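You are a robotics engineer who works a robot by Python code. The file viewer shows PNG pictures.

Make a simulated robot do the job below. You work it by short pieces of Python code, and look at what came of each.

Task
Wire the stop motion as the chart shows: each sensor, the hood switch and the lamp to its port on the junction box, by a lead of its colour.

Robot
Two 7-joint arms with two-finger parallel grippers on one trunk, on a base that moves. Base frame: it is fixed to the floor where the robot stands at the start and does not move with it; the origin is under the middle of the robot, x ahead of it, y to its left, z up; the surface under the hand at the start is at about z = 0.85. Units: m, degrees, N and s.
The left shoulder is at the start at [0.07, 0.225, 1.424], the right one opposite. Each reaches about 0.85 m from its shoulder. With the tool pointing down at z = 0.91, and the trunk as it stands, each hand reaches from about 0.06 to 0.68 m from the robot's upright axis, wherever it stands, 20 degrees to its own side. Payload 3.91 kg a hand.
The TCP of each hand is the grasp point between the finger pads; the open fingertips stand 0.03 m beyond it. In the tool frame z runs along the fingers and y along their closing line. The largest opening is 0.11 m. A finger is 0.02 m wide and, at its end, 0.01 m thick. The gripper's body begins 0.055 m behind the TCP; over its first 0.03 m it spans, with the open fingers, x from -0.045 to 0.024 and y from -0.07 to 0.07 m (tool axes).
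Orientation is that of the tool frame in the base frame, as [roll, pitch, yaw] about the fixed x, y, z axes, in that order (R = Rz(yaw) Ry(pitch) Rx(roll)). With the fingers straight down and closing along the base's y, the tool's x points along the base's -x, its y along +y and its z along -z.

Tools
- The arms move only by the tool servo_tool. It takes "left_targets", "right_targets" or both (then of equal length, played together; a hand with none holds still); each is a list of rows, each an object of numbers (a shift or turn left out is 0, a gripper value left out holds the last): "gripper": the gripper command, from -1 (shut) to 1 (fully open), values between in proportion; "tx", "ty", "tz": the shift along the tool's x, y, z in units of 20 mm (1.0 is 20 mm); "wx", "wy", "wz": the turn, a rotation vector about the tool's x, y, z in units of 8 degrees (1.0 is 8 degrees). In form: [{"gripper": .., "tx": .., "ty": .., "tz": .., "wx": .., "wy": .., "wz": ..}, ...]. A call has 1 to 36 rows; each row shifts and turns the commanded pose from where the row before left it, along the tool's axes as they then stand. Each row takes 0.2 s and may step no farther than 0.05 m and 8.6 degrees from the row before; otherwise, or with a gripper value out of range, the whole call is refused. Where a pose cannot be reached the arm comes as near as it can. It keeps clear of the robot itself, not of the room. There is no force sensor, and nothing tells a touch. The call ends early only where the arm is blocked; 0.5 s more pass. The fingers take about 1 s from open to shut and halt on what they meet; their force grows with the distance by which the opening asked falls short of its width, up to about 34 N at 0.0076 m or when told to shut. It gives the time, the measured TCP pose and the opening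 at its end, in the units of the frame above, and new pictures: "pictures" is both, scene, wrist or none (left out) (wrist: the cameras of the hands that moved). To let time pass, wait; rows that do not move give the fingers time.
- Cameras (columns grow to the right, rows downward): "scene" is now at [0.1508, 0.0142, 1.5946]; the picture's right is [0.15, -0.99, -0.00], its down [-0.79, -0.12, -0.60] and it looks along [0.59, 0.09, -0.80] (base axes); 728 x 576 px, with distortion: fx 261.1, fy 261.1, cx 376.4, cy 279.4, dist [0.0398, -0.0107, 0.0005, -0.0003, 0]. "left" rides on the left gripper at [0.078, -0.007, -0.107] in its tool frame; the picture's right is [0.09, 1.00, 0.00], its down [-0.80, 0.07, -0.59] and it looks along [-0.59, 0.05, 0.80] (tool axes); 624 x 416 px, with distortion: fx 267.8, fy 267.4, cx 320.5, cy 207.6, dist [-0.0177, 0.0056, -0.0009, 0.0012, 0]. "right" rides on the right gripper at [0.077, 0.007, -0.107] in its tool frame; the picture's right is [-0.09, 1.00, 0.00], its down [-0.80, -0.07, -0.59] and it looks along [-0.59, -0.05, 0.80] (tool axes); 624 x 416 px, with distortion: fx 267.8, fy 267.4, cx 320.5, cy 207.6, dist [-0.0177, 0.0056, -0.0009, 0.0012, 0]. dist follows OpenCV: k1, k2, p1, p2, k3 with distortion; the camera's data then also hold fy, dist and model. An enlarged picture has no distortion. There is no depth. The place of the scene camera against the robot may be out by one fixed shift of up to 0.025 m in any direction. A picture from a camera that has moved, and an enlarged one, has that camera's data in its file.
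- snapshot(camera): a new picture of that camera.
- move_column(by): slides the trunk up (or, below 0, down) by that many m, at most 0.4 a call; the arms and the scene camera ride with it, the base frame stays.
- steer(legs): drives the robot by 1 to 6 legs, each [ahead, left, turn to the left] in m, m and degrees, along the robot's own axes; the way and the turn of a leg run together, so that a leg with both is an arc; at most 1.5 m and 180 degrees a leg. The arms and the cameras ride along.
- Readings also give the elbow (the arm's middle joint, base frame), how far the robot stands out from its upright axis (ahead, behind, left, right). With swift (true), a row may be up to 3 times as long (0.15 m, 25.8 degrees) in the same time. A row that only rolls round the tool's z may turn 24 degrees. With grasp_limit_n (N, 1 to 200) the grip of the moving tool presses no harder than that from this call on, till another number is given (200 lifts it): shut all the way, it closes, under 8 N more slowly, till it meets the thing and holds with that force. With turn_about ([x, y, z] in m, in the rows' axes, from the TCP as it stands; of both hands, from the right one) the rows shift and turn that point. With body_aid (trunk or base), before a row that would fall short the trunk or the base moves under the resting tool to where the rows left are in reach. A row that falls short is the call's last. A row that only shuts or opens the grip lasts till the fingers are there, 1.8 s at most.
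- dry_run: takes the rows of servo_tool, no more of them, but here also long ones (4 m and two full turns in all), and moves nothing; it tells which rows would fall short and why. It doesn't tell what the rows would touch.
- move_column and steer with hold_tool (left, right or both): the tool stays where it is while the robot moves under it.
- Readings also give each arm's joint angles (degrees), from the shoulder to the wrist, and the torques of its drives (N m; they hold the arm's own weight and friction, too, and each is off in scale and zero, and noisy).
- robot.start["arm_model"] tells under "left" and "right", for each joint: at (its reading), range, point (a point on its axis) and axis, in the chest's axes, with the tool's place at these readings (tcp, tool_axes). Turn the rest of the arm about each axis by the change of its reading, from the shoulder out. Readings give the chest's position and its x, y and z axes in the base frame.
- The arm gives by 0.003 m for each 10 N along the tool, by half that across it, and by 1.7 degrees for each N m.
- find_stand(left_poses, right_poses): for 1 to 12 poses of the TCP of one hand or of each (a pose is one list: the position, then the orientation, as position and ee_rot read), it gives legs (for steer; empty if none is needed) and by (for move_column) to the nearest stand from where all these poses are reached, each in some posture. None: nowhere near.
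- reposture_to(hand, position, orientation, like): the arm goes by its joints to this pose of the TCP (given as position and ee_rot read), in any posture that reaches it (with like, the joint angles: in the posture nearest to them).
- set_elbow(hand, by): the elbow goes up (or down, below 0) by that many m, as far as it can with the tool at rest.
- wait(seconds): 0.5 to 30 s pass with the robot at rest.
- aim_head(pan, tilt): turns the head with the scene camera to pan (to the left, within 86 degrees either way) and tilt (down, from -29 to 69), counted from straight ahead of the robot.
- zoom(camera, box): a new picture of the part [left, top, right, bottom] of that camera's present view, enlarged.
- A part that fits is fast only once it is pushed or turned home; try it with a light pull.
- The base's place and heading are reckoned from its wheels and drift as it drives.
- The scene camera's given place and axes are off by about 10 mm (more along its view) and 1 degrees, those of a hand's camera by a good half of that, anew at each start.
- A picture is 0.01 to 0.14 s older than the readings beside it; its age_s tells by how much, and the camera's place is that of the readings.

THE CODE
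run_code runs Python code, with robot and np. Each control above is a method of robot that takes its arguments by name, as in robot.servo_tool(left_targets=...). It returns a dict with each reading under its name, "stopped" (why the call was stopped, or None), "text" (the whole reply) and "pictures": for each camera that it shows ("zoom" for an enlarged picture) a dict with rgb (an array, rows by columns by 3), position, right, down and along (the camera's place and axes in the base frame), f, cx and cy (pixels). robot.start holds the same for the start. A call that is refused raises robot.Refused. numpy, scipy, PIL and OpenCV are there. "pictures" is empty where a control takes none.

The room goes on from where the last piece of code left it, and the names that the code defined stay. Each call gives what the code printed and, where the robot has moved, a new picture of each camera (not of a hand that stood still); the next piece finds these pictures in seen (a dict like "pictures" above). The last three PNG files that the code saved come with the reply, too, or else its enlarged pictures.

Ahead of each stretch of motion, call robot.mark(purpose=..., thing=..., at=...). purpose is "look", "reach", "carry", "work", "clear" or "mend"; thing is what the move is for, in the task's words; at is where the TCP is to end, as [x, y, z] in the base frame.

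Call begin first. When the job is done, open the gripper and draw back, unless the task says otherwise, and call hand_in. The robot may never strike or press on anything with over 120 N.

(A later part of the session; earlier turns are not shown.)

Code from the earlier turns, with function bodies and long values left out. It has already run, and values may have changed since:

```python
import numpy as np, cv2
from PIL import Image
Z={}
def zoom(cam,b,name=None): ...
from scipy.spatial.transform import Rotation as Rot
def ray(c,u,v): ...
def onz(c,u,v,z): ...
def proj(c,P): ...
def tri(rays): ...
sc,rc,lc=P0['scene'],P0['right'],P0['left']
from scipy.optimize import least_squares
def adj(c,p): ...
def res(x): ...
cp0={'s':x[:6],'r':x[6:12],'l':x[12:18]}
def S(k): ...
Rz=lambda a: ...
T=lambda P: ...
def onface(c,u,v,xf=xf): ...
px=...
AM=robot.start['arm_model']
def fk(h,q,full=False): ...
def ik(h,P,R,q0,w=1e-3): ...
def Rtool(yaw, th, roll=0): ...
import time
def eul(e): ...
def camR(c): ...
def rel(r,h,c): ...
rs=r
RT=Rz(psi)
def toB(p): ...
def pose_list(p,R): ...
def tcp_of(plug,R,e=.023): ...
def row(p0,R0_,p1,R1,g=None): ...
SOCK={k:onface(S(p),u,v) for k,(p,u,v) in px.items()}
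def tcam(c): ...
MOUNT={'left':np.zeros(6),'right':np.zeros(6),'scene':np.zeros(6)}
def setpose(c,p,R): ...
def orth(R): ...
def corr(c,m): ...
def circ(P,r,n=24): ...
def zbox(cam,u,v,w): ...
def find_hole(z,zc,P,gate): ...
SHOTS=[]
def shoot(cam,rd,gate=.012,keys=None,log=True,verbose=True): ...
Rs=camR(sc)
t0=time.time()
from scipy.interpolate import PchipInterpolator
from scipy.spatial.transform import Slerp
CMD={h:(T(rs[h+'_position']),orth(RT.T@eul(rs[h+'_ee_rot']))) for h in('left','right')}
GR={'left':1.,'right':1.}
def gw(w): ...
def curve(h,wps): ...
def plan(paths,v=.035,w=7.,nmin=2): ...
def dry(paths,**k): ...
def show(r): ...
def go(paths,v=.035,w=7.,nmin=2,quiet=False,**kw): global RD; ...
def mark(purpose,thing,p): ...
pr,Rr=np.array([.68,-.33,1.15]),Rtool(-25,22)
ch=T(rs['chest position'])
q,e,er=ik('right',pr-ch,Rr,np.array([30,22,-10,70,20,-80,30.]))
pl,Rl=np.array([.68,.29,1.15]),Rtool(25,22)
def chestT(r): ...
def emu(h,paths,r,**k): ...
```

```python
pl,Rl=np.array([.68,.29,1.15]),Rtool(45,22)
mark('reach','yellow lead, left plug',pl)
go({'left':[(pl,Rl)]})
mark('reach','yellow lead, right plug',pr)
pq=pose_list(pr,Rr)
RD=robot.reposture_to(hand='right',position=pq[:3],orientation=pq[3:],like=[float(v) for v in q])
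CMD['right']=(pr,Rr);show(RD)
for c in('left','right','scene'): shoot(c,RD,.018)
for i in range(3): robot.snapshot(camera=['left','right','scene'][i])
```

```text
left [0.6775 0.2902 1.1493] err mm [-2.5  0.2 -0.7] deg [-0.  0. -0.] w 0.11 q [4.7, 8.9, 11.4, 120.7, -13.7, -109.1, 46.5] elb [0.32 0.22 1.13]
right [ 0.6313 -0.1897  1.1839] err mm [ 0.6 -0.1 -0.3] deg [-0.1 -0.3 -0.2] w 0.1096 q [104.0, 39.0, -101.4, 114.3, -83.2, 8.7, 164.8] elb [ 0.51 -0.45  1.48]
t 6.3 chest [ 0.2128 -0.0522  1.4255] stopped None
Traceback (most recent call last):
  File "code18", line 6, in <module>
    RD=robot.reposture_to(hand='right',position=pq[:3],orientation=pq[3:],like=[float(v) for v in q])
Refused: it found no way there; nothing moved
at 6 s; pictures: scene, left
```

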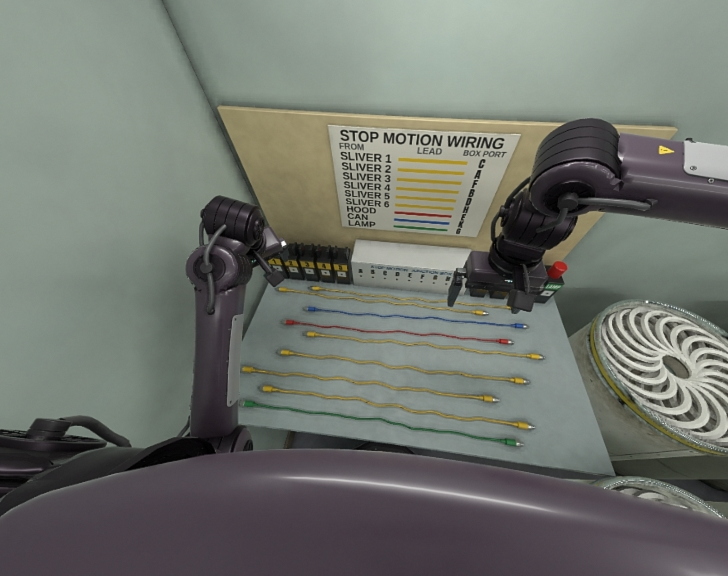

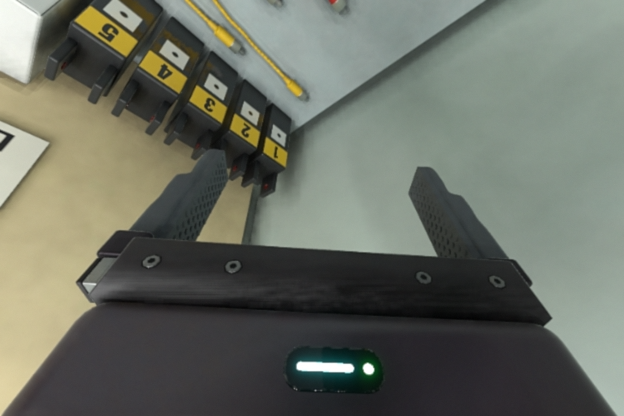

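```python
for c in('left','scene'): shoot(c,RD,.018)
q0=np.array(RD['right_joint angles']);ch,Rc=chestT(RD)
def jpath(q0,q1):
    P=np.array([fk('right',q0+(q1-q0)*s)[0]+ch for s in np.linspace(0,1,21)])
    a,b=P[0],P[-1];u=np.clip((P-a)@(b-a)/((b-a)@(b-a)),0,1)
    return np.linalg.norm(P-a-np.outer(u,b-a),axis=1).max().round(3),(min(a[2],b[2])-P[:,2].min()).round(3),P.max(0).round(2),P.min(0).round(2)
print(jpath(q0,q))
for p,yaw in [([.68,-.33,1.15],-25),([.68,-.33,1.08],-25),([.7,-.36,1.1],-45),([.7,-.36,1.15],-45),([.72,-.33,1.12],-60)]:
  for seed in ([30,22,-10,70,20,-80,30.],[40,50,-60,110,40,-100,60],[60,50,-70,110,-40,-60,120],[80,40,-80,110,-60,-30,150],[10,20,-10,110,-10,-100,60]):
    qq,e,er=ik('right',np.array(p)-ch,Rtool(yaw,22),np.array(seed,float))
    print(p,yaw,qq.round(0),round(e,4),round(er,1),(fk('right',qq,True)[2][3]+ch).round(2),*jpath(q0,qq))
```

```text
1 off 4.1 r 3.33; 2 off 4.1 r 3.31; 3 off 4.9 r 3.31; 4 off 6.1 r 3.29; 5 off 8.8 r 3.27; 
1 off 4.4 r 3.39; 2 off 4.0 r 3.40; 3 off 4.0 r 3.39; 4 off 3.6 r 3.39; 5 off 3.6 r 3.38; A off 3.1 r 3.38; B off 3.0 r 3.38; C off 2.5 r 3.41; D off 2.6 r 3.36; E off 2.7 r 3.39; F off 2.1 r 3.39; G off 2.5 r 3.39; H off 1.7 r 3.36; CAN off 16.3 r 3.79; LAMP off 0.7 r 3.37; 
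(np.float64(0.28), np.float64(0.0), array([0.8 , 0.04, 1.35]), array([ 0.63, -0.33,  1.15]))
[0.68, -0.33, 1.15] -25 [   6.   24.  -14.  122.   36. -108.    8.] 0.0 0.0 [ 0.33 -0.4   1.15] 0.279 0.0 [0.8  0.04 1.35] [ 0.63 -0.33  1.15]
[0.68, -0.33, 1.15] -25 [  10.   31.  -22.  121.   53. -111.    1.] 0.0 0.0 [ 0.34 -0.43  1.17] 0.272 0.0 [0.81 0.02 1.35] [ 0.63 -0.33  1.15]
[0.68, -0.33, 1.15] -25 [ 90.  62. -95. 118. -81. -24. 169.] 0.0004 0.7 [ 0.44 -0.53  1.42] 0.013 0.0 [ 0.68 -0.19  1.19] [ 0.63 -0.33  1.15]
[0.68, -0.33, 1.15] -25 [ 90.  62. -95. 118. -81. -24. 169.] 0.0004 0.7 [ 0.44 -0.53  1.42] 0.013 0.0 [ 0.68 -0.19  1.19] [ 0.63 -0.33  1.15]
[0.68, -0.33, 1.15] -25 [   3.    4.    5.  123.  -12. -107.   31.] 0.0 0.0 [ 0.32 -0.3   1.13] 0.302 0.0 [0.79 0.06 1.38] [ 0.63 -0.33  1.15]
[0.68, -0.33, 1.08] -25 [ -3.  15.  -8. 118.  23. -95.  14.] 0.0 0.0 [ 0.29 -0.35  1.14] 0.285 0.0 [0.8  0.06 1.33] [ 0.63 -0.33  1.08]
[0.68, -0.33, 1.08] -25 [  3.  23. -20. 115.  57. -98.  -7.] 0.0 0.0 [ 0.31 -0.39  1.15] 0.288 0.0 [0.82 0.05 1.34] [ 0.63 -0.33  1.08]
[0.68, -0.33, 1.08] -25 [ 63.  60. -77. 112. -78. -37. 161.] 0.0 0.0 [ 0.43 -0.53  1.36] 0.029 0.0 [ 0.68 -0.19  1.19] [ 0.63 -0.33  1.08]
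[0.68, -0.33, 1.08] -25 [ 73.  61. -89. 112. -74. -34. 163.] 0.0 0.0 [ 0.44 -0.53  1.38] 0.024 0.0 [ 0.68 -0.19  1.19] [ 0.63 -0.33  1.08]
[0.68, -0.33, 1.08] -25 [ -3.   6.   5. 118. -17. -95.  39.] 0.0 0.0 [ 0.28 -0.31  1.13] 0.277 0.0 [0.79 0.06 1.32] [ 0.63 -0.33  1.08]
[0.7, -0.36, 1.1] -45 [   6.   24.  -13.  112.   28. -102.   33.] 0.0 0.0 [ 0.33 -0.39  1.15] 0.271 0.0 [0.83 0.03 1.32] [ 0.63 -0.36  1.1 ]
[0.7, -0.36, 1.1] -45 [  16.   34.  -31.  108.   65. -108.   12.] 0.0 0.0 [ 0.36 -0.44  1.19] 0.274 0.0 [0.85 0.01 1.33] [ 0.63 -0.36  1.1 ]
[0.7, -0.36, 1.1] -45 [ 60.  61. -67. 107. -81. -35. 169.] 0.0037 7.6 [ 0.42 -0.53  1.35] 0.035 0.0 [ 0.7  -0.19  1.19] [ 0.63 -0.36  1.1 ]
[0.7, -0.36, 1.1] -45 [ 60.  61. -67. 107. -81. -35. 169.] 0.0037 7.6 [ 0.42 -0.53  1.35] 0.035 0.0 [ 0.7  -0.19  1.19] [ 0.63 -0.36  1.1 ]
[0.7, -0.36, 1.1] -45 [   4.   14.    0.  113.   -9. -102.   54.] 0.0 0.0 [ 0.32 -0.35  1.14] 0.268 0.0 [0.82 0.03 1.32] [ 0.63 -0.36  1.1 ]
[0.7, -0.36, 1.15] -45 [  11.   27.  -14.  116.   28. -111.   32.] 0.0 0.0 [ 0.35 -0.41  1.16] 0.274 0.0 [0.83 0.02 1.34] [ 0.63 -0.36  1.15]
[0.7, -0.36, 1.15] -45 [  13.   31.  -19.  115.   39. -112.   27.] 0.0 0.0 [ 0.36 -0.42  1.18] 0.272 0.0 [0.83 0.01 1.34] [ 0.63 -0.36  1.15]
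[0.7, -0.36, 1.15] -45 [ 77.  66. -80. 111. -81. -24. 169.] 0.0055 11.4 [ 0.42 -0.54  1.4 ] 0.023 0.0 [ 0.7  -0.19  1.19] [ 0.63 -0.36  1.15]
[0.7, -0.36, 1.15] -45 [ 77.  66. -80. 111. -81. -24. 169.] 0.0055 11.4 [ 0.42 -0.54  1.4 ] 0.023 0.0 [ 0.7  -0.19  1.19] [ 0.63 -0.36  1.15]
[0.7, -0.36, 1.15] -45 [   9.   13.    1.  116.   -8. -110.   50.] 0.0 0.0 [ 0.34 -0.34  1.14] 0.284 0.0 [0.81 0.03 1.36] [ 0.63 -0.36  1.15]
[0.72, -0.33, 1.12] -60 [  18.   27.  -25.  106.   27. -111.   54.] 0.0 0.0 [ 0.38 -0.4   1.17] 0.266 0.0 [0.84 0.   1.31] [ 0.63 -0.33  1.12]
[0.72, -0.33, 1.12] -60 [  20.   28.  -28.  106.   33. -112.   51.] 0.0 0.0 [ 0.39 -0.41  1.18] 0.267 0.0 [ 0.85 -0.    1.31] [ 0.63 -0.33  1.12]
[0.72, -0.33, 1.12] -60 [ 39.  56. -41. 108. -81. -44. 169.] 0.0108 21.8 [ 0.41 -0.52  1.3 ] 0.055 0.0 [ 0.72 -0.17  1.19] [ 0.63 -0.34  1.11]
[0.72, -0.33, 1.12] -60 [ 39.  56. -41. 108. -81. -44. 169.] 0.0108 21.8 [ 0.41 -0.52  1.3 ] 0.055 0.0 [ 0.72 -0.17  1.19] [ 0.63 -0.34  1.11]
[0.72, -0.33, 1.12] -60 [  14.   17.  -11.  107.   -3. -110.   71.] 0.0 0.0 [ 0.37 -0.36  1.15] 0.265 0.0 [0.83 0.01 1.31] [ 0.63 -0.33  1.12]
at 6 s; pictures: 100_zoom.png, 101_zoom.png, 102_zoom.png
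```

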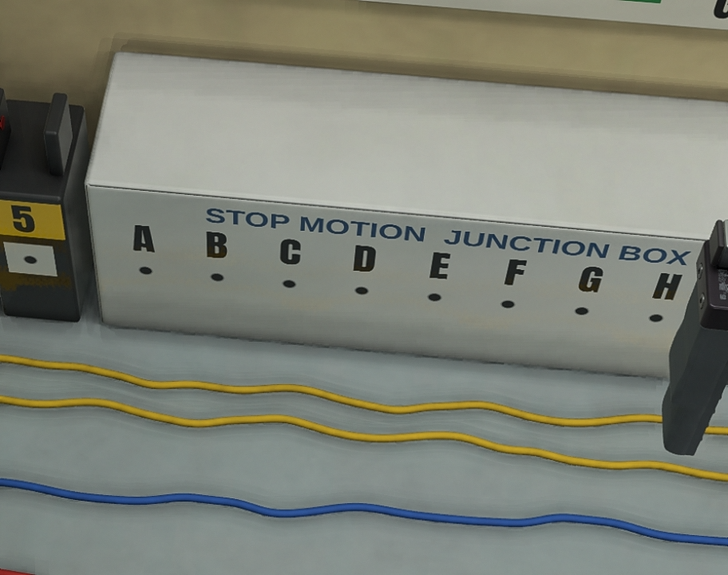

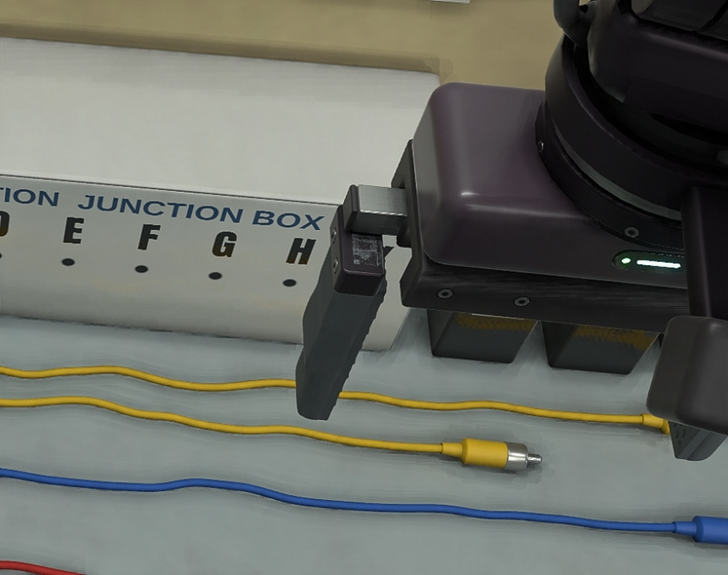

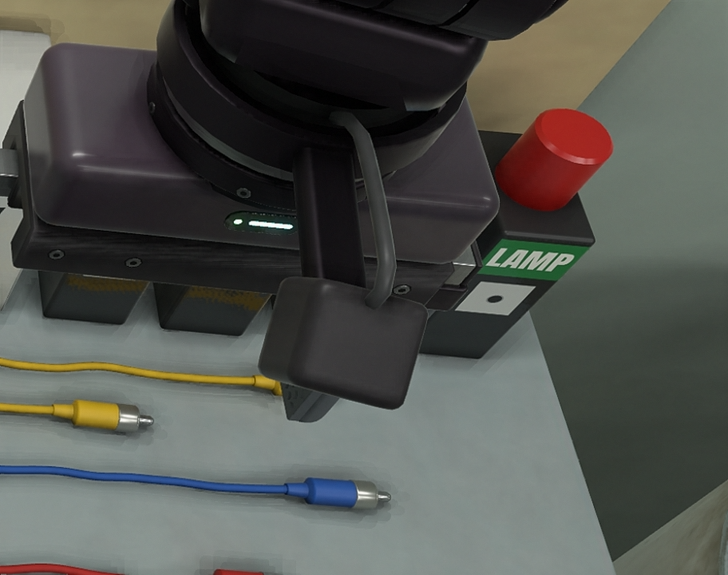

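```python
SHOTS[-1]['obs'].pop('CAN',None)
def ik5(h,P,R,q0,j5):
    lo,hi=np.array(AM[h]['range']).T;idx=[0,1,2,3,5,6]
    def f(x):
        q=np.insert(x,4,j5);p,r=fk(h,q);return np.r_[(p-P)*10,Rot.from_matrix(r@R.T).as_rotvec()]
    s=least_squares(f,np.clip(np.array(q0)[idx],lo[idx]+1.1,hi[idx]-1.1),bounds=(lo[idx]+1,hi[idx]-1),max_nfev=40)
    return np.insert(s.x,4,j5),np.linalg.norm(s.fun)
for p,yaw,th in [([.68,-.33,1.15],-25,22),([.68,-.33,1.08],0,22),([.72,-.3,1.1],-10,22)]:
    qq=np.array([3,4,5,123,-12,-107,31.]);print(p,yaw)
    for j5 in [-10,-30,-50,-60,-70,-76,-80,-83]:
        qq,e=ik5('right',np.array(p)-ch,Rtool(yaw,th),qq,j5)
        print(qq.round(0),round(e,3),(fk('right',qq,True)[2][3]+ch).round(2),*jpath(q0,qq))
    qq=np.array([63,60,-77,112,-78,-37,161.])
    for j5 in [-60,-70,-76,-80,-83]:
        qq,e=ik5('right',np.array(p)-ch,Rtool(yaw,th),qq,j5)
        print('  ',qq.round(0),round(e,3),(fk('right',qq,True)[2][3]+ch).round(2),*jpath(q0,qq))
```

```text
[0.68, -0.33, 1.15] -25
[   3.    5.    4.  123.  -10. -107.   30.] 0.0 [ 0.31 -0.31  1.13] 0.301 0.0 [0.79 0.06 1.38] [ 0.63 -0.33  1.15]
[   5.   -3.   12.  123.  -30. -108.   40.] 0.0 [ 0.33 -0.27  1.13] 0.31 0.0 [0.78 0.07 1.39] [ 0.63 -0.33  1.15]
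[   9.  -12.   20.  121.  -50. -110.   49.] 0.0 [ 0.34 -0.22  1.14] 0.324 0.0 [0.79 0.07 1.42] [ 0.63 -0.33  1.15]
[  12.  -16.   25.  120.  -60. -112.   53.] 0.0 [ 0.36 -0.2   1.15] 0.333 0.0 [0.79 0.06 1.43] [ 0.63 -0.33  1.15]
[  15.  -21.   30.  119.  -70. -114.   57.] 0.012 [ 0.37 -0.18  1.16] 0.343 0.0 [0.79 0.06 1.45] [ 0.63 -0.33  1.15]
[  16.  -22.   31.  119.  -76. -114.   61.] 0.037 [ 0.37 -0.17  1.16] 0.341 0.0 [0.79 0.06 1.45] [ 0.63 -0.33  1.15]
[  16.  -22.   31.  119.  -80. -114.   65.] 0.062 [ 0.37 -0.17  1.16] 0.335 0.0 [0.79 0.06 1.45] [ 0.63 -0.33  1.15]
[  16.  -22.   32.  119.  -83. -114.   67.] 0.082 [ 0.37 -0.17  1.16] 0.331 0.0 [0.78 0.05 1.44] [ 0.63 -0.33  1.15]
   [ 124.   55. -137.  120.  -60.  -14.  171.] 0.065 [ 0.44 -0.52  1.52] 0.01 0.0 [ 0.68 -0.19  1.19] [ 0.63 -0.33  1.15]
   [ 111.   59. -121.  119.  -70.  -18.  171.] 0.029 [ 0.44 -0.53  1.48] 0.01 0.0 [ 0.68 -0.19  1.19] [ 0.63 -0.33  1.15]
   [ 101.   60. -109.  118.  -76.  -21.  171.] 0.009 [ 0.44 -0.53  1.45] 0.01 0.0 [ 0.68 -0.19  1.19] [ 0.63 -0.33  1.15]
   [  94.   61. -100.  118.  -80.  -23.  171.] 0.0 [ 0.44 -0.53  1.43] 0.012 0.0 [ 0.68 -0.19  1.19] [ 0.63 -0.33  1.15]
   [ 87.  61. -92. 117. -83. -25. 170.] 0.0 [ 0.44 -0.53  1.42] 0.013 0.0 [ 0.68 -0.19  1.19] [ 0.63 -0.33  1.15]
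[0.68, -0.33, 1.08] 0
[ -3.  -7.  14. 119. -10. -93.  -6.] 0.0 [ 0.28 -0.24  1.13] 0.341 0.0 [0.81 0.1  1.4 ] [ 0.63 -0.33  1.08]
[ -0. -11.  21. 118. -30. -94.   7.] 0.0 [ 0.3  -0.23  1.13] 0.335 0.0 [0.8  0.09 1.4 ] [ 0.63 -0.33  1.08]
[  4. -14.  27. 116. -50. -95.  20.] 0.0 [ 0.32 -0.21  1.13] 0.328 0.0 [0.8  0.07 1.41] [ 0.63 -0.33  1.08]
[  6. -16.  31. 115. -60. -96.  26.] 0.0 [ 0.33 -0.2   1.14] 0.325 0.0 [0.8  0.07 1.41] [ 0.63 -0.33  1.08]
[  9. -18.  35. 114. -70. -98.  32.] 0.0 [ 0.34 -0.19  1.14] 0.325 0.0 [0.8  0.06 1.42] [ 0.63 -0.33  1.08]
[ 12. -20.  38. 113. -76. -99.  35.] 0.0 [ 0.35 -0.19  1.15] 0.327 0.0 [0.8  0.05 1.43] [ 0.63 -0.33  1.08]
[  13.  -21.   40.  112.  -80. -100.   37.] 0.0 [ 0.36 -0.18  1.15] 0.328 0.0 [0.81 0.05 1.43] [ 0.63 -0.33  1.08]
[  15.  -22.   41.  112.  -83. -101.   38.] 0.0 [ 0.37 -0.18  1.16] 0.331 0.0 [0.81 0.05 1.44] [ 0.63 -0.33  1.08]
   [ 75.  69. -93. 115. -60. -27. 130.] 0.0 [ 0.4  -0.55  1.39] 0.027 0.0 [ 0.68 -0.19  1.19] [ 0.63 -0.33  1.08]
   [ 43.  65. -55. 114. -70. -33. 124.] 0.0 [ 0.38 -0.54  1.33] 0.043 0.0 [ 0.68 -0.18  1.19] [ 0.63 -0.33  1.08]
   [ 31.  60. -38. 113. -76. -38. 120.] 0.0 [ 0.37 -0.53  1.3 ] 0.051 0.0 [ 0.68 -0.16  1.19] [ 0.63 -0.33  1.08]
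   [ 25.  56. -30. 112. -80. -41. 118.] 0.0 [ 0.37 -0.52  1.28] 0.056 0.0 [ 0.69 -0.16  1.19] [ 0.63 -0.33  1.08]
   [ 22.  53. -24. 112. -83. -43. 117.] 0.0 [ 0.37 -0.51  1.26] 0.059 0.0 [ 0.69 -0.15  1.19] [ 0.63 -0.33  1.08]
[0.72, -0.3, 1.1] -10
[  4.   2.   3. 113. -10. -96.  17.] 0.0 [ 0.32 -0.29  1.13] 0.309 0.0 [0.82 0.07 1.36] [ 0.63 -0.3   1.1 ]
[  6.  -2.   9. 112. -30. -97.  30.] 0.0 [ 0.33 -0.27  1.13] 0.303 0.0 [0.81 0.06 1.36] [ 0.63 -0.3   1.1 ]
[  9.  -6.  15. 110. -50. -98.  43.] 0.0 [ 0.34 -0.25  1.13] 0.298 0.0 [0.81 0.05 1.36] [ 0.63 -0.3   1.1 ]
[  11.   -9.   19.  109.  -60. -100.   49.] 0.0 [ 0.36 -0.24  1.14] 0.296 0.0 [0.81 0.05 1.37] [ 0.63 -0.3   1.1 ]
[  13.  -12.   22.  107.  -70. -102.   55.] 0.0 [ 0.37 -0.22  1.14] 0.297 0.0 [0.81 0.04 1.37] [ 0.63 -0.3   1.1 ]
[  15.  -13.   25.  106.  -76. -103.   58.] 0.0 [ 0.37 -0.22  1.15] 0.298 0.0 [0.81 0.04 1.38] [ 0.63 -0.3   1.1 ]
[  17.  -15.   27.  106.  -80. -104.   60.] 0.0 [ 0.38 -0.21  1.15] 0.3 0.0 [0.81 0.03 1.39] [ 0.63 -0.3   1.1 ]
[  18.  -16.   28.  105.  -83. -105.   62.] 0.0 [ 0.38 -0.2   1.15] 0.303 0.0 [0.81 0.03 1.39] [ 0.63 -0.3   1.1 ]
   [  99.   53. -117.  109.  -60.  -21.  153.] 0.0 [ 0.47 -0.51  1.45] 0.015 0.0 [ 0.72 -0.19  1.19] [ 0.63 -0.3   1.1 ]
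   [ 79.  56. -91. 107. -70. -28. 147.] 0.0 [ 0.46 -0.52  1.39] 0.023 0.0 [ 0.72 -0.19  1.19] [ 0.63 -0.3   1.1 ]
   [ 66.  56. -74. 106. -76. -32. 143.] 0.0 [ 0.45 -0.51  1.36] 0.031 0.0 [ 0.72 -0.19  1.19] [ 0.63 -0.3   1.1 ]
   [ 57.  54. -64. 106. -80. -36. 141.] 0.0 [ 0.44 -0.51  1.33] 0.037 0.0 [ 0.72 -0.18  1.19] [ 0.63 -0.3   1.1 ]
   [ 52.  52. -56. 105. -83. -38. 140.] 0.0 [ 0.44 -0.5   1.31] 0.042 0.0 [ 0.72 -0.18  1.19] [ 0.63 -0.3   1.1 ]
at 6 s; pictures: none, as the robot has not moved
```

```python
pm,Rm=np.array([.66,-.30,1.13]),Rtool(0,22)
for j5 in(-70,-76,-80):
  qm,e=ik5('right',pm-ch,Rm,[25,56,-30,112,-80,-41,118.],j5);print('mid',qm.round(0),e,(fk('right',qm,True)[2][3]+ch).round(2),jpath(q0,qm))
  for p,yaw in [([.68,-.3,1.15],-45),([.68,-.3,1.15],-25)]:
    for j5b in(-30,-10,10):
        qq,e=ik5('right',np.array(p)-ch,Rtool(yaw,22),[3,4,5,123,-12,-107,31.],j5b)
        print('   ',yaw,qq.round(0),round(e,3),(fk('right',qq,True)[2][3]+ch).round(2),*jpath(qm,qq))
```

```text
mid [ 86.  67. -95. 123. -70. -24. 143.] 3.293882853236252e-14 [ 0.42 -0.54  1.41] (np.float64(0.013), np.float64(0.0), array([ 0.66, -0.19,  1.19]), array([ 0.63, -0.3 ,  1.13]))
    -45 [   7.    4.    0.  120.  -30. -114.   71.] 0.008 [ 0.34 -0.3   1.13] 0.247 0.0 [ 0.77 -0.1   1.29] [ 0.66 -0.3   1.13]
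    -45 [   7.   13.   -8.  121.  -10. -113.   62.] 0.0 [ 0.34 -0.34  1.14] 0.228 0.0 [ 0.77 -0.12  1.27] [ 0.66 -0.3   1.13]
    -45 [   9.   21.  -16.  121.   10. -113.   52.] 0.0 [ 0.34 -0.38  1.15] 0.211 0.0 [ 0.78 -0.14  1.26] [ 0.66 -0.3   1.13]
    -25 [   5.   -2.    6.  123.  -30. -109.   46.] 0.0 [ 0.32 -0.27  1.13] 0.274 0.0 [ 0.77 -0.08  1.31] [ 0.66 -0.3   1.13]
    -25 [   3.    7.   -1.  124.  -10. -107.   36.] 0.0 [ 0.32 -0.31  1.13] 0.256 0.0 [ 0.77 -0.09  1.29] [ 0.66 -0.3   1.13]
    -25 [   4.   15.   -9.  124.   10. -107.   27.] 0.0 [ 0.32 -0.35  1.14] 0.239 0.0 [ 0.77 -0.11  1.28] [ 0.66 -0.3   1.13]
mid [ 69.  67. -76. 123. -76. -27. 141.] 1.276759085969388e-13 [ 0.41 -0.54  1.38] (np.float64(0.019), np.float64(0.0), array([ 0.66, -0.19,  1.19]), array([ 0.63, -0.3 ,  1.13]))
    -45 [   7.    4.    0.  120.  -30. -114.   71.] 0.008 [ 0.34 -0.3   1.13] 0.207 0.0 [ 0.77 -0.14  1.27] [ 0.66 -0.3   1.13]
    -45 [   7.   13.   -8.  121.  -10. -113.   62.] 0.0 [ 0.34 -0.34  1.14] 0.194 0.0 [ 0.77 -0.16  1.26] [ 0.66 -0.3   1.13]
    -45 [   9.   21.  -16.  121.   10. -113.   52.] 0.0 [ 0.34 -0.38  1.15] 0.182 0.0 [ 0.78 -0.17  1.25] [ 0.66 -0.3   1.13]
    -25 [   5.   -2.    6.  123.  -30. -109.   46.] 0.0 [ 0.32 -0.27  1.13] 0.23 0.0 [ 0.77 -0.12  1.29] [ 0.66 -0.3   1.13]
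    -25 [   3.    7.   -1.  124.  -10. -107.   36.] 0.0 [ 0.32 -0.31  1.13] 0.217 0.0 [ 0.77 -0.13  1.27] [ 0.66 -0.3   1.13]
    -25 [   4.   15.   -9.  124.   10. -107.   27.] 0.0 [ 0.32 -0.35  1.14] 0.205 0.0 [ 0.77 -0.14  1.26] [ 0.66 -0.3   1.13]
mid [ 59.  65. -64. 122. -80. -29. 139.] 1.3640480540927771e-11 [ 0.41 -0.54  1.36] (np.float64(0.023), np.float64(0.0), array([ 0.66, -0.19,  1.19]), array([ 0.63, -0.3 ,  1.13]))
    -45 [   7.    4.    0.  120.  -30. -114.   71.] 0.008 [ 0.34 -0.3   1.13] 0.183 0.0 [ 0.77 -0.17  1.25] [ 0.66 -0.3   1.13]
    -45 [   7.   13.   -8.  121.  -10. -113.   62.] 0.0 [ 0.34 -0.34  1.14] 0.172 0.0 [ 0.77 -0.18  1.24] [ 0.66 -0.3   1.13]
    -45 [   9.   21.  -16.  121.   10. -113.   52.] 0.0 [ 0.34 -0.38  1.15] 0.163 0.0 [ 0.78 -0.19  1.24] [ 0.66 -0.3   1.13]
    -25 [   5.   -2.    6.  123.  -30. -109.   46.] 0.0 [ 0.32 -0.27  1.13] 0.203 0.0 [ 0.77 -0.15  1.27] [ 0.66 -0.3   1.13]
    -25 [   3.    7.   -1.  124.  -10. -107.   36.] 0.0 [ 0.32 -0.31  1.13] 0.193 0.0 [ 0.77 -0.15  1.26] [ 0.66 -0.3   1.13]
    -25 [   4.   15.   -9.  124.   10. -107.   27.] 0.0 [ 0.32 -0.35  1.14] 0.184 0.0 [ 0.77 -0.17  1.25] [ 0.66 -0.3   1.13]
at 6 s; pictures: none, as the robot has not moved
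```

```python
def repo(h,p,R,q):
    global RD
    pq=pose_list(p,R);RD=robot.reposture_to(hand=h,position=pq[:3],orientation=pq[3:],like=[float(v) for v in q])
    CMD[h]=(np.array(p),R);show(RD)
pm=np.array([.67,-.31,1.09])
qm,e=ik5('right',pm-ch,Rm,[25,56,-30,112,-80,-41,118.],-79);print(qm,e,jpath(q0,qm))
pr,Rr=np.array([.69,-.34,1.15]),Rtool(-40,22)
qf,e=ik5('right',pr-ch,Rr,[3,4,5,123,-12,-107,31.],5);print(qf,e,jpath(qm,qf))
mark('reach','yellow lead, right plug',pr)
repo('right',pm,Rm,qm);shoot('right',RD,.016)
repo('right',pr,Rr,qf);shoot('right',RD,.016)
Image.fromarray(SHOTS[-2]['pic']['rgb']).save('tmp.png')
```

```text
[ 35.6429  60.1064 -43.3613 116.0933 -79.     -37.7764 127.3645] 3.0372018031357767e-15 (np.float64(0.044), np.float64(0.0), array([ 0.67, -0.17,  1.19]), array([ 0.63, -0.31,  1.09]))
[   6.6222   16.7495   -5.1219  119.5572    5.     -109.2988   41.2048] 1.4074317407151e-12 (np.float64(0.131), np.float64(0.0), array([ 0.78, -0.25,  1.21]), array([ 0.67, -0.34,  1.09]))
left [0.6769 0.29   1.1493] err mm [-3.1 -0.  -0.7] deg [ 0.  -0.1 -0.2] w 0.11 q [5.1, 8.2, 12.0, 120.6, -15.4, -109.2, 47.4] elb [0.33 0.22 1.13]
right [ 0.6697 -0.3106  1.0897] err mm [-0.3 -0.6 -0.3] deg [-0.  -0.3 -0.2] w 0.1096 q [38.6, 60.9, -46.6, 117.0, -78.4, -37.1, 128.9] elb [ 0.39 -0.54  1.31]
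t 9.8 chest [ 0.2118 -0.0533  1.4248] stopped None
E off 14.7 r 3.49; F off 11.4 r 3.48; H off 8.5 r 3.47; K off 7.4 r 3.46; 6 off 4.3 r 3.44; HOOD off 3.5 r 3.45; CAN off 2.9 r 3.43; 
left [0.6771 0.2901 1.1487] err mm [-2.9  0.1 -1.3] deg [-0.1 -0.1  0. ] w 0.11 q [5.1, 8.2, 12.0, 120.5, -15.4, -109.2, 47.4] elb [0.33 0.22 1.13]
right [ 0.689  -0.3402  1.1488] err mm [-1.  -0.2 -1.2] deg [-0.1 -0.2  0.1] w 0.1096 q [7.0, 17.1, -5.8, 120.1, 5.4, -109.7, 41.2] elb [ 0.33 -0.36  1.14]
t 12.9 chest [ 0.2103 -0.0529  1.4247] stopped None
6 off 12.1 r 3.49; HOOD off 10.1 r 3.49; CAN off 8.8 r 3.48; LAMP off 7.8 r 3.46;
at 13 s; pictures: scene, right, tmp.png
```

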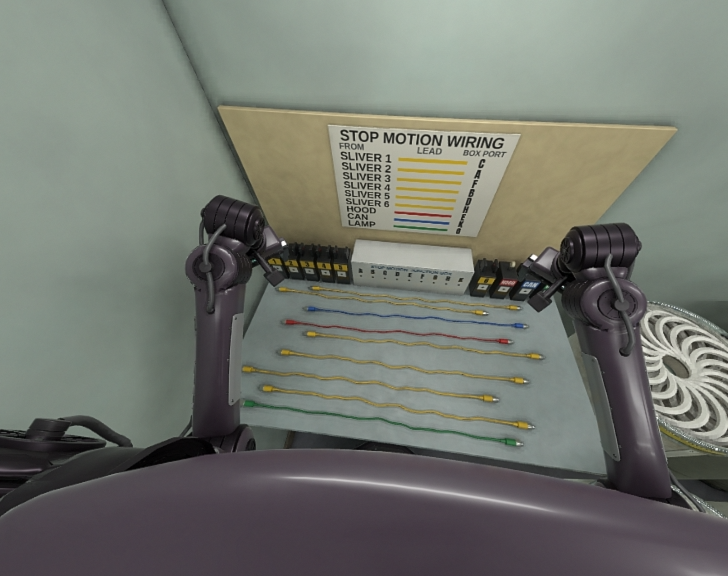

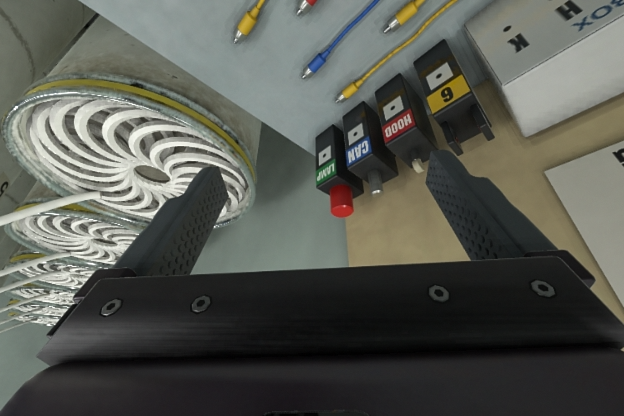

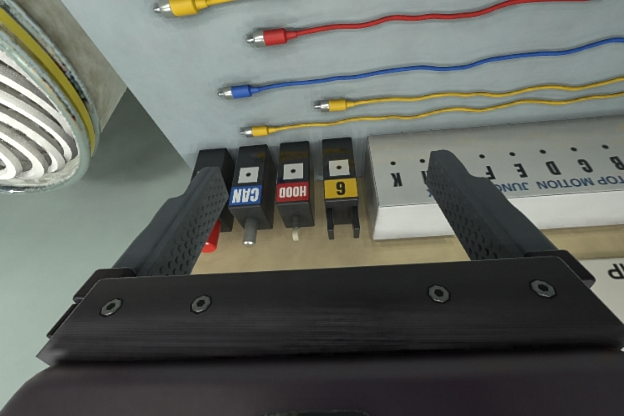

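```python
shoot('scene',RD,.008)
def column(by,**k):
    global RD
    z0=RD['chest position'][2];RD=robot.move_column(by=by,**k)
    for h in CMD:
        if k.get('hold_tool') not in(h,'both'): CMD[h]=(CMD[h][0]+[0,0,by],CMD[h][1])
    show(RD)
mark('reach','yellow lead plugs',CMD['left'][0]-[0,0,.135])
column(-.135)
for c in('left','right','scene'): shoot(c,RD,.016 if c!='scene' else .008)
```

```text
1 off 4.2 r 3.38; 2 off 4.0 r 3.39; 3 off 3.9 r 3.39; 4 off 3.6 r 3.39; 5 off 3.5 r 3.39; A off 3.1 r 3.40; B off 2.9 r 3.38; C off 2.4 r 3.38; D off 2.6 r 3.39; E off 2.7 r 3.39; F off 2.1 r 3.40; G off 2.5 r 3.36; H off 1.6 r 3.35; K off 1.9 r 3.37; 6 off 1.7 r 3.40; HOOD off 1.2 r 3.35; CAN off 0.6 r 3.38; 
left [0.6771 0.2903 1.0151] err mm [-2.9  0.3  0.1] deg [ 0.  -0.1 -0.2] w 0.11 q [5.0, 8.3, 11.8, 120.5, -15.1, -109.0, 47.3] elb [0.32 0.22 1.  ]
right [ 0.6891 -0.3391  1.0157] err mm [-0.9  0.9  0.7] deg [-0.2 -0.2  0.1] w 0.1096 q [7.1, 17.1, -5.9, 120.0, 5.5, -109.6, 41.3] elb [ 0.33 -0.36  1.01]
t 15.1 chest [ 0.211  -0.0517  1.2898] stopped None
1 off 3.8 r 3.32; 2 off 3.8 r 3.31; 3 off 4.3 r 3.26; 4 off 5.5 r 3.23; 5 off 8.7 r 3.18; 
6 off 12.4 r 3.53; HOOD off 9.4 r 3.52; CAN off 7.9 r 3.49; LAMP off 6.8 r 3.45; 
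3 off 3.2 r 3.41; 4 off 2.8 r 3.40; 5 off 2.8 r 3.40; A off 2.2 r 3.40; B off 2.1 r 3.41; C off 1.6 r 3.41; D off 1.7 r 3.42; E off 2.0 r 3.40; F off 1.2 r 3.39; G off 1.8 r 3.39; H off 1.0 r 3.39; K off 1.3 r 3.39; 6 off 0.7 r 3.40;
at 15 s; pictures: scene, right, left, 141_zoom.png, 142_zoom.png, 143_zoom.png
```

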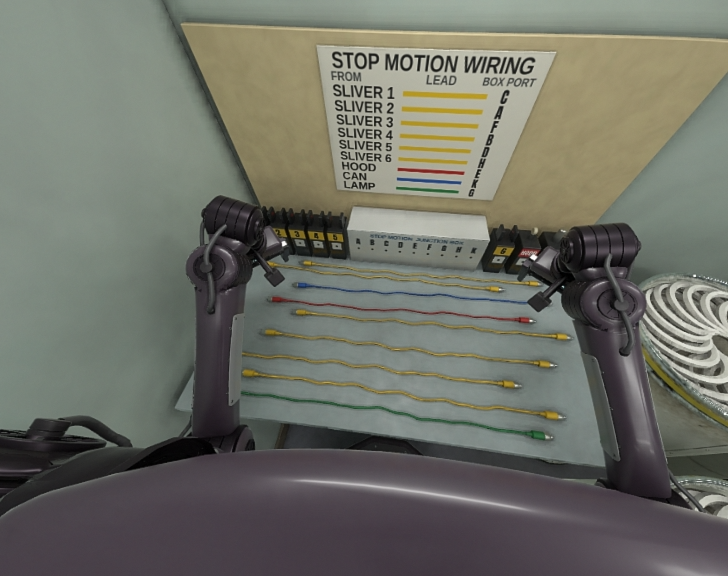

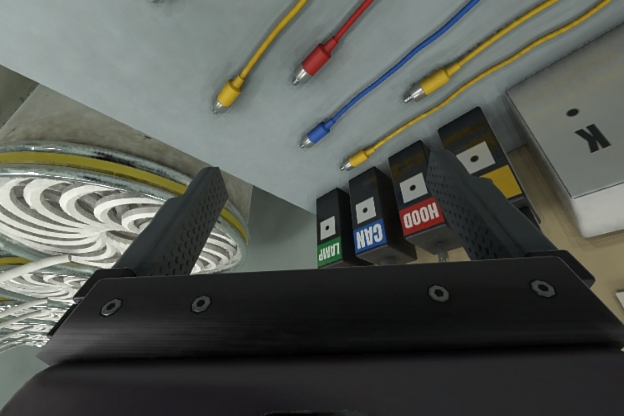

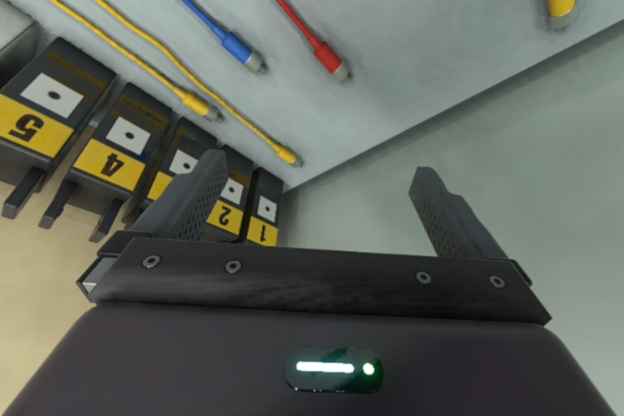

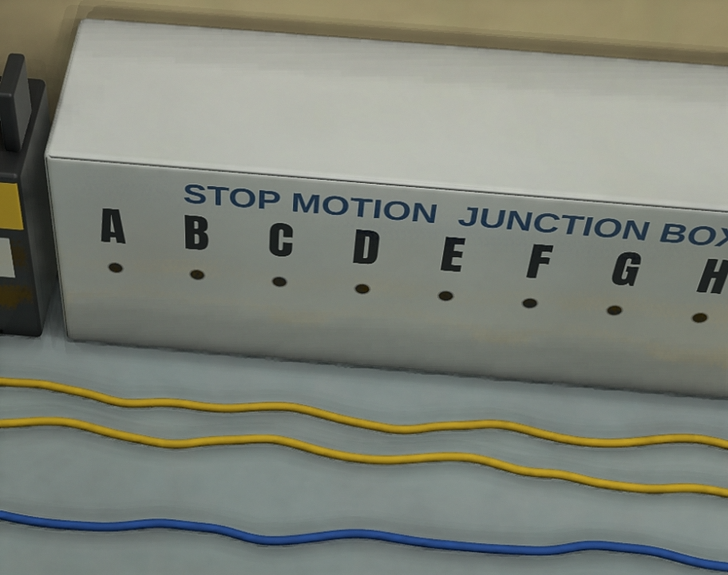

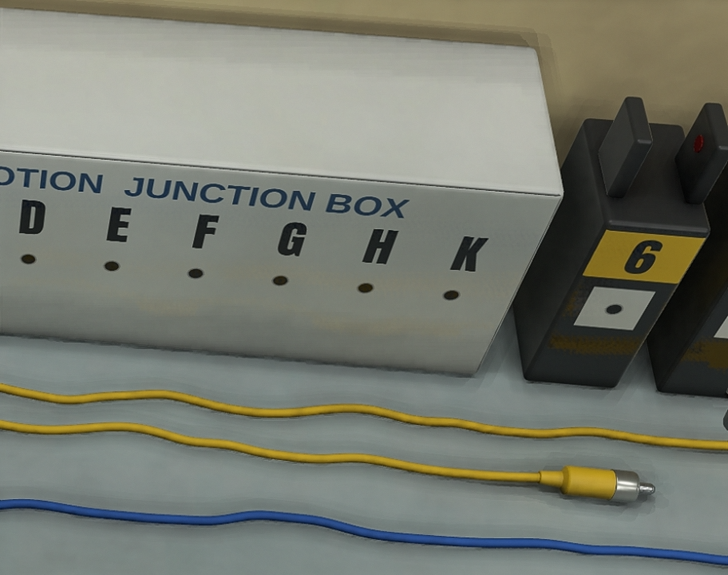

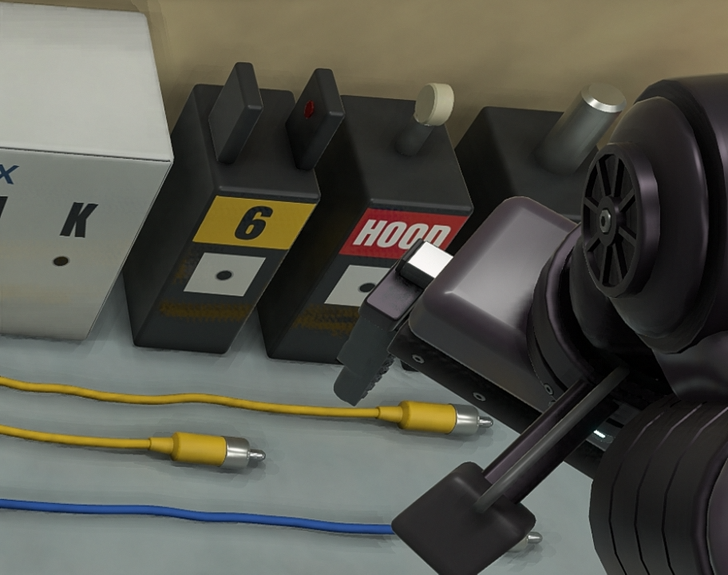

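```python
def zz(cam,u,v,w,name):
    Z[name]=tcam(zbox(cam,u,v,w));return Z[name]
def sheet(names,fn='sheet.png',cols=2):
    ims=[Z[n]['rgb'] if isinstance(n,str) else n for n in names];h=max(i.shape[0] for i in ims);w=max(i.shape[1] for i in ims)
    out=np.zeros((h*((len(ims)+cols-1)//cols),w*cols,3),np.uint8)
    for k,i in enumerate(ims): out[k//cols*h:k//cols*h+i.shape[0],k%cols*w:k%cols*w+i.shape[1]]=i
    Image.fromarray(out).save(fn)
zz('right',210,190,104,'fr1');zz('right',445,175,104,'fr2');zz('left',210,175,104,'fl1');zz('left',430,190,104,'fl2')
sheet(['fr1','fr2','fl1','fl2'],'fingers.png')
zz('right',432,85,104,'p1');zz('right',318,58,104,'p2');zz('left',200,105,104,'p3');zz('left',285,155,104,'p4')
sheet(['p1','p2','p3','p4'],'plugs.png')
print(Z['fr1']['rgb'].shape)
```

```text
(414, 624, 3)
at 15 s; pictures: fingers.png, plugs.png
```

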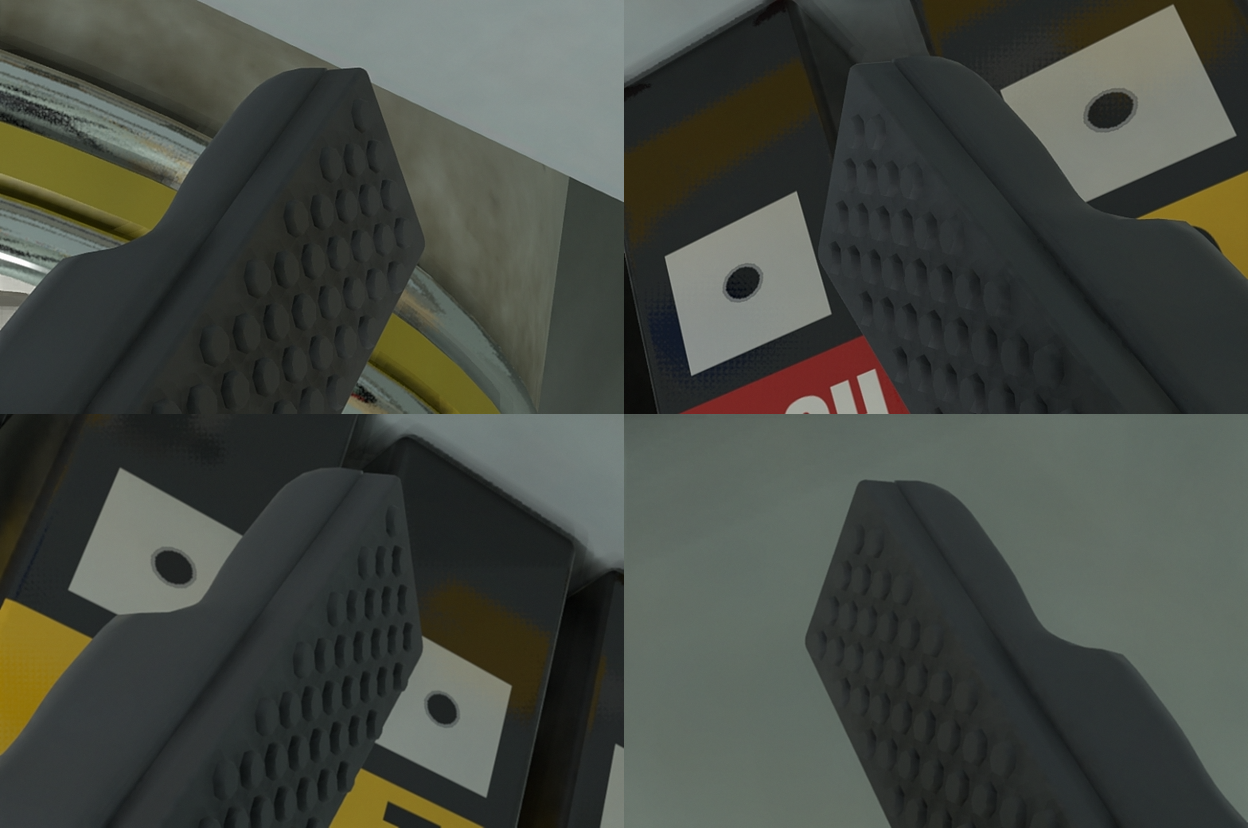

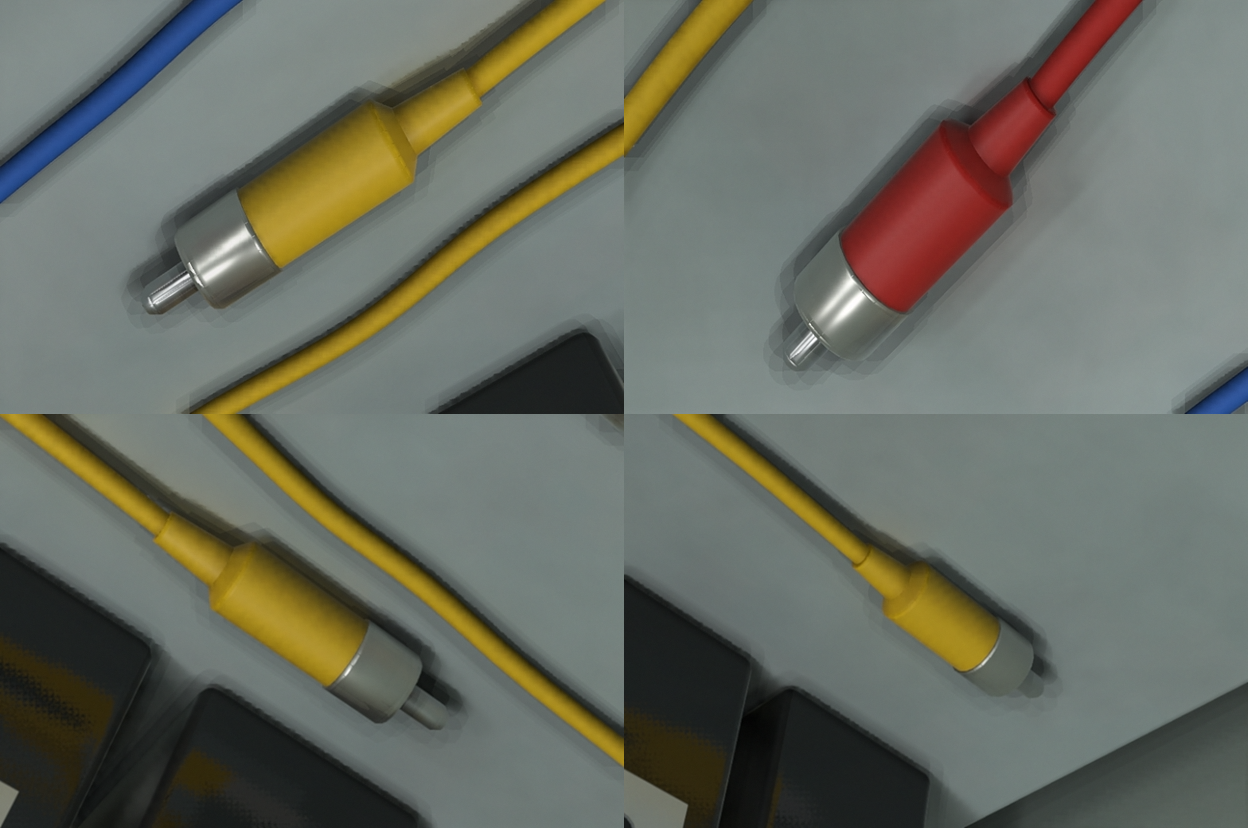

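```python
KEYS=list(SOCK)
def nrm(n,u,v): z=Z[n];return np.array([(u-z['cx'])/z['f'],(v-z['cy'])/z['f']])
FOBS={'right':[((1,-1),nrm('fr1',366,68)),((-1,-1),nrm('fr1',426,243)),((1,1),nrm('fr2',227,63)),((-1,1),nrm('fr2',194,250))],
      'left':[((1,-1),nrm('fl1',401,63)),((-1,-1),nrm('fl1',424,234)),((1,1),nrm('fl2',236,66)),((-1,1),nrm('fl2',180,228))]}
def nominal():
    N={}
    for h in('left','right'):
        ss=[s for s in SHOTS if s['cam']==h]
        t=np.array([s['tR'].T@(s['p']-s['tp']) for s in ss]);Rr_=Rot.from_matrix([s['tR'].T@s['R'] for s in ss])
        N[h]=(t.mean(0),Rr_.mean().as_matrix());print(h,t.mean(0),t.std(0),len(ss))
    return N
NOM=nominal()
NOM['left']=(np.array([.0777,-.0072,-.107]),NOM['left'][1]);NOM['right']=(np.array([.077,.007,-.107]),NOM['right'][1])
def ba(verbose=True,sp=.0008,sr=.0015):
    global BAX
    shots=[s for s in SHOTS if len(s['obs'])];n=len(shots)
    y0=np.array([SOCK[k][1] for k in KEYS])
    def unpack(x):
        M={'left':x[:6],'right':x[6:12],'scene':x[12:18]};a=x[18:21];y=x[21:39];fg=x[39:42]
        return M,{k:np.array([a[0]+a[1]*y[i],y[i],a[2]]) for i,k in enumerate(KEYS)},fg,x[42:].reshape(n,6)
    def f(x,det=False):
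        M,SK,fg,E=unpack(x);r=[];per=[]
        for s,e in zip(shots,E):
            m=M[s['cam']];R=Rot.from_rotvec(e[3:]).as_matrix()@s['R'];p=s['p']+e[:3]+R@m[:3];R=R@Rot.from_rotvec(m[3:]).as_matrix()
            X=(np.array([SK[k] for k in s['obs']])-p)@R;d=(X[:,:2]/X[:,2:]-np.array(list(s['obs'].values())))
            r+=list(d.ravel()/4e-4);r+=list(e[:3]/sp)+list(e[3:]/sr);per.append(np.abs(d).max()*1600)
        for h in FOBS:
            t,R=NOM[h];p=t+R@M[h][:3];R=R@Rot.from_rotvec(M[h][3:]).as_matrix()
            for (sx,sy),o in FOBS[h]:
                X=(np.array([sx*fg[0],sy*fg[1],fg[2]])-p)@R;r+=list((X[:2]/X[2]-o)/2e-3)
            r+=list(M[h][:3]/.005)+list(M[h][3:]/.008)
        r+=list(M['scene'][:3]/.02)+list(M['scene'][3:]/.02)+list((fg-[.01,.055,.03])/.0005)
        return (np.array(r),per) if det else np.array(r)
    x0=np.r_[MOUNT['left'],MOUNT['right'],MOUNT['scene'],SOCK['E'][0],0,SOCK['E'][2],y0,.01,.055,.03,np.zeros(6*n)]
    s=least_squares(f,x0,x_scale=1e-3,loss='soft_l1',f_scale=2);M,SK,fg,E=unpack(s.x);sd=np.sqrt(np.diag(np.linalg.inv(s.jac.T@s.jac)))
    for k in M: MOUNT[k]=M[k].copy()
    SOCK.update(SK);BAX=s.x
    if verbose:
        print('cost',s.cost,len(s.fun))
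        for i,k in enumerate(M): print(k,(M[k][:3]*1e3).round(1),np.degrees(M[k][3:]).round(2),'sd',(sd[6*i:6*i+3]*1e3).round(1),np.degrees(sd[6*i+3:6*i+6]).round(2))
        print('line',s.x[18:21],sd[18:21],'fg',fg);print('y',s.x[21:39],'\npitch',-np.diff(s.x[21:39]))
        for sh,e,pe in zip(shots,E,f(s.x,True)[1]): print(sh['cam'],len(sh['obs']),(e[:3]*1e3).round(1),np.degrees(e[3:]).round(2),round(pe,1))
ba()
```

```text
left [ 0.0769 -0.0084 -0.1063] [0.0007 0.001  0.0008] 3
right [ 0.0762  0.0061 -0.1082] [0.0012 0.0008 0.0004] 4
cost 12.846102619678584 279
left [ 0.1  1.2 -2.6] [-0.21 -0.09 -0.15] sd [0.8 0.7 1.2] [0.2  0.25 0.12]
right [-1.4 -0.9 11.1] [ 0.14 -0.19 -0.42] sd [0.4 0.5 1.1] [0.14 0.12 0.09]
scene [-27.3   4.8 -16.6] [-0.38  0.97  0.99] sd [2.3 6.9 1.4] [0.47 0.15 0.11]
line [ 0.8578 -0.0065  0.9089] [0.0013 0.0021 0.0014] fg [0.0095 0.0555 0.0299]
y [ 0.3833  0.3284  0.2734  0.2184  0.1634  0.0983  0.0582  0.0181 -0.0219 -0.0621 -0.1022 -0.1424 -0.1826 -0.2228 -0.2982 -0.3636 -0.4289 -0.4942] 
pitch [0.0549 0.055  0.055  0.055  0.0651 0.0401 0.0401 0.0401 0.0402 0.0401 0.0402 0.0402 0.0402 0.0754 0.0654 0.0653 0.0653]
right 8 [ 0.7  0.1 -0.2] [ 0.01 -0.04 -0.02] 0.3
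scene 14 [-0.1  0.   0.1] [0.   0.01 0.  ] 0.2
left 5 [-0.1 -0.4  0.6] [-0.04 -0.02  0.03] 0.3
scene 14 [ 0.1  0.1 -0.1] [-0.   -0.01  0.  ] 0.1
right 7 [-0.6  0.1  0.5] [-0.03  0.    0.03] 0.3
right 4 [-0.8  0.3 -0. ] [0.01 0.05 0.  ] 0.2
scene 17 [ 0.  -0.1  0.1] [-0.   -0.01  0.01] 0.3
left 5 [ 0.   0.2 -0.2] [ 0.04  0.01 -0.03] 0.2
right 4 [ 0.7 -0.4 -0.7] [-0.01  0.01  0.01] 0.4
scene 13 [-0.   0.  -0.1] [-0.    0.01 -0.02] 0.2
at 15 s; pictures: none, as the robot has not moved
```

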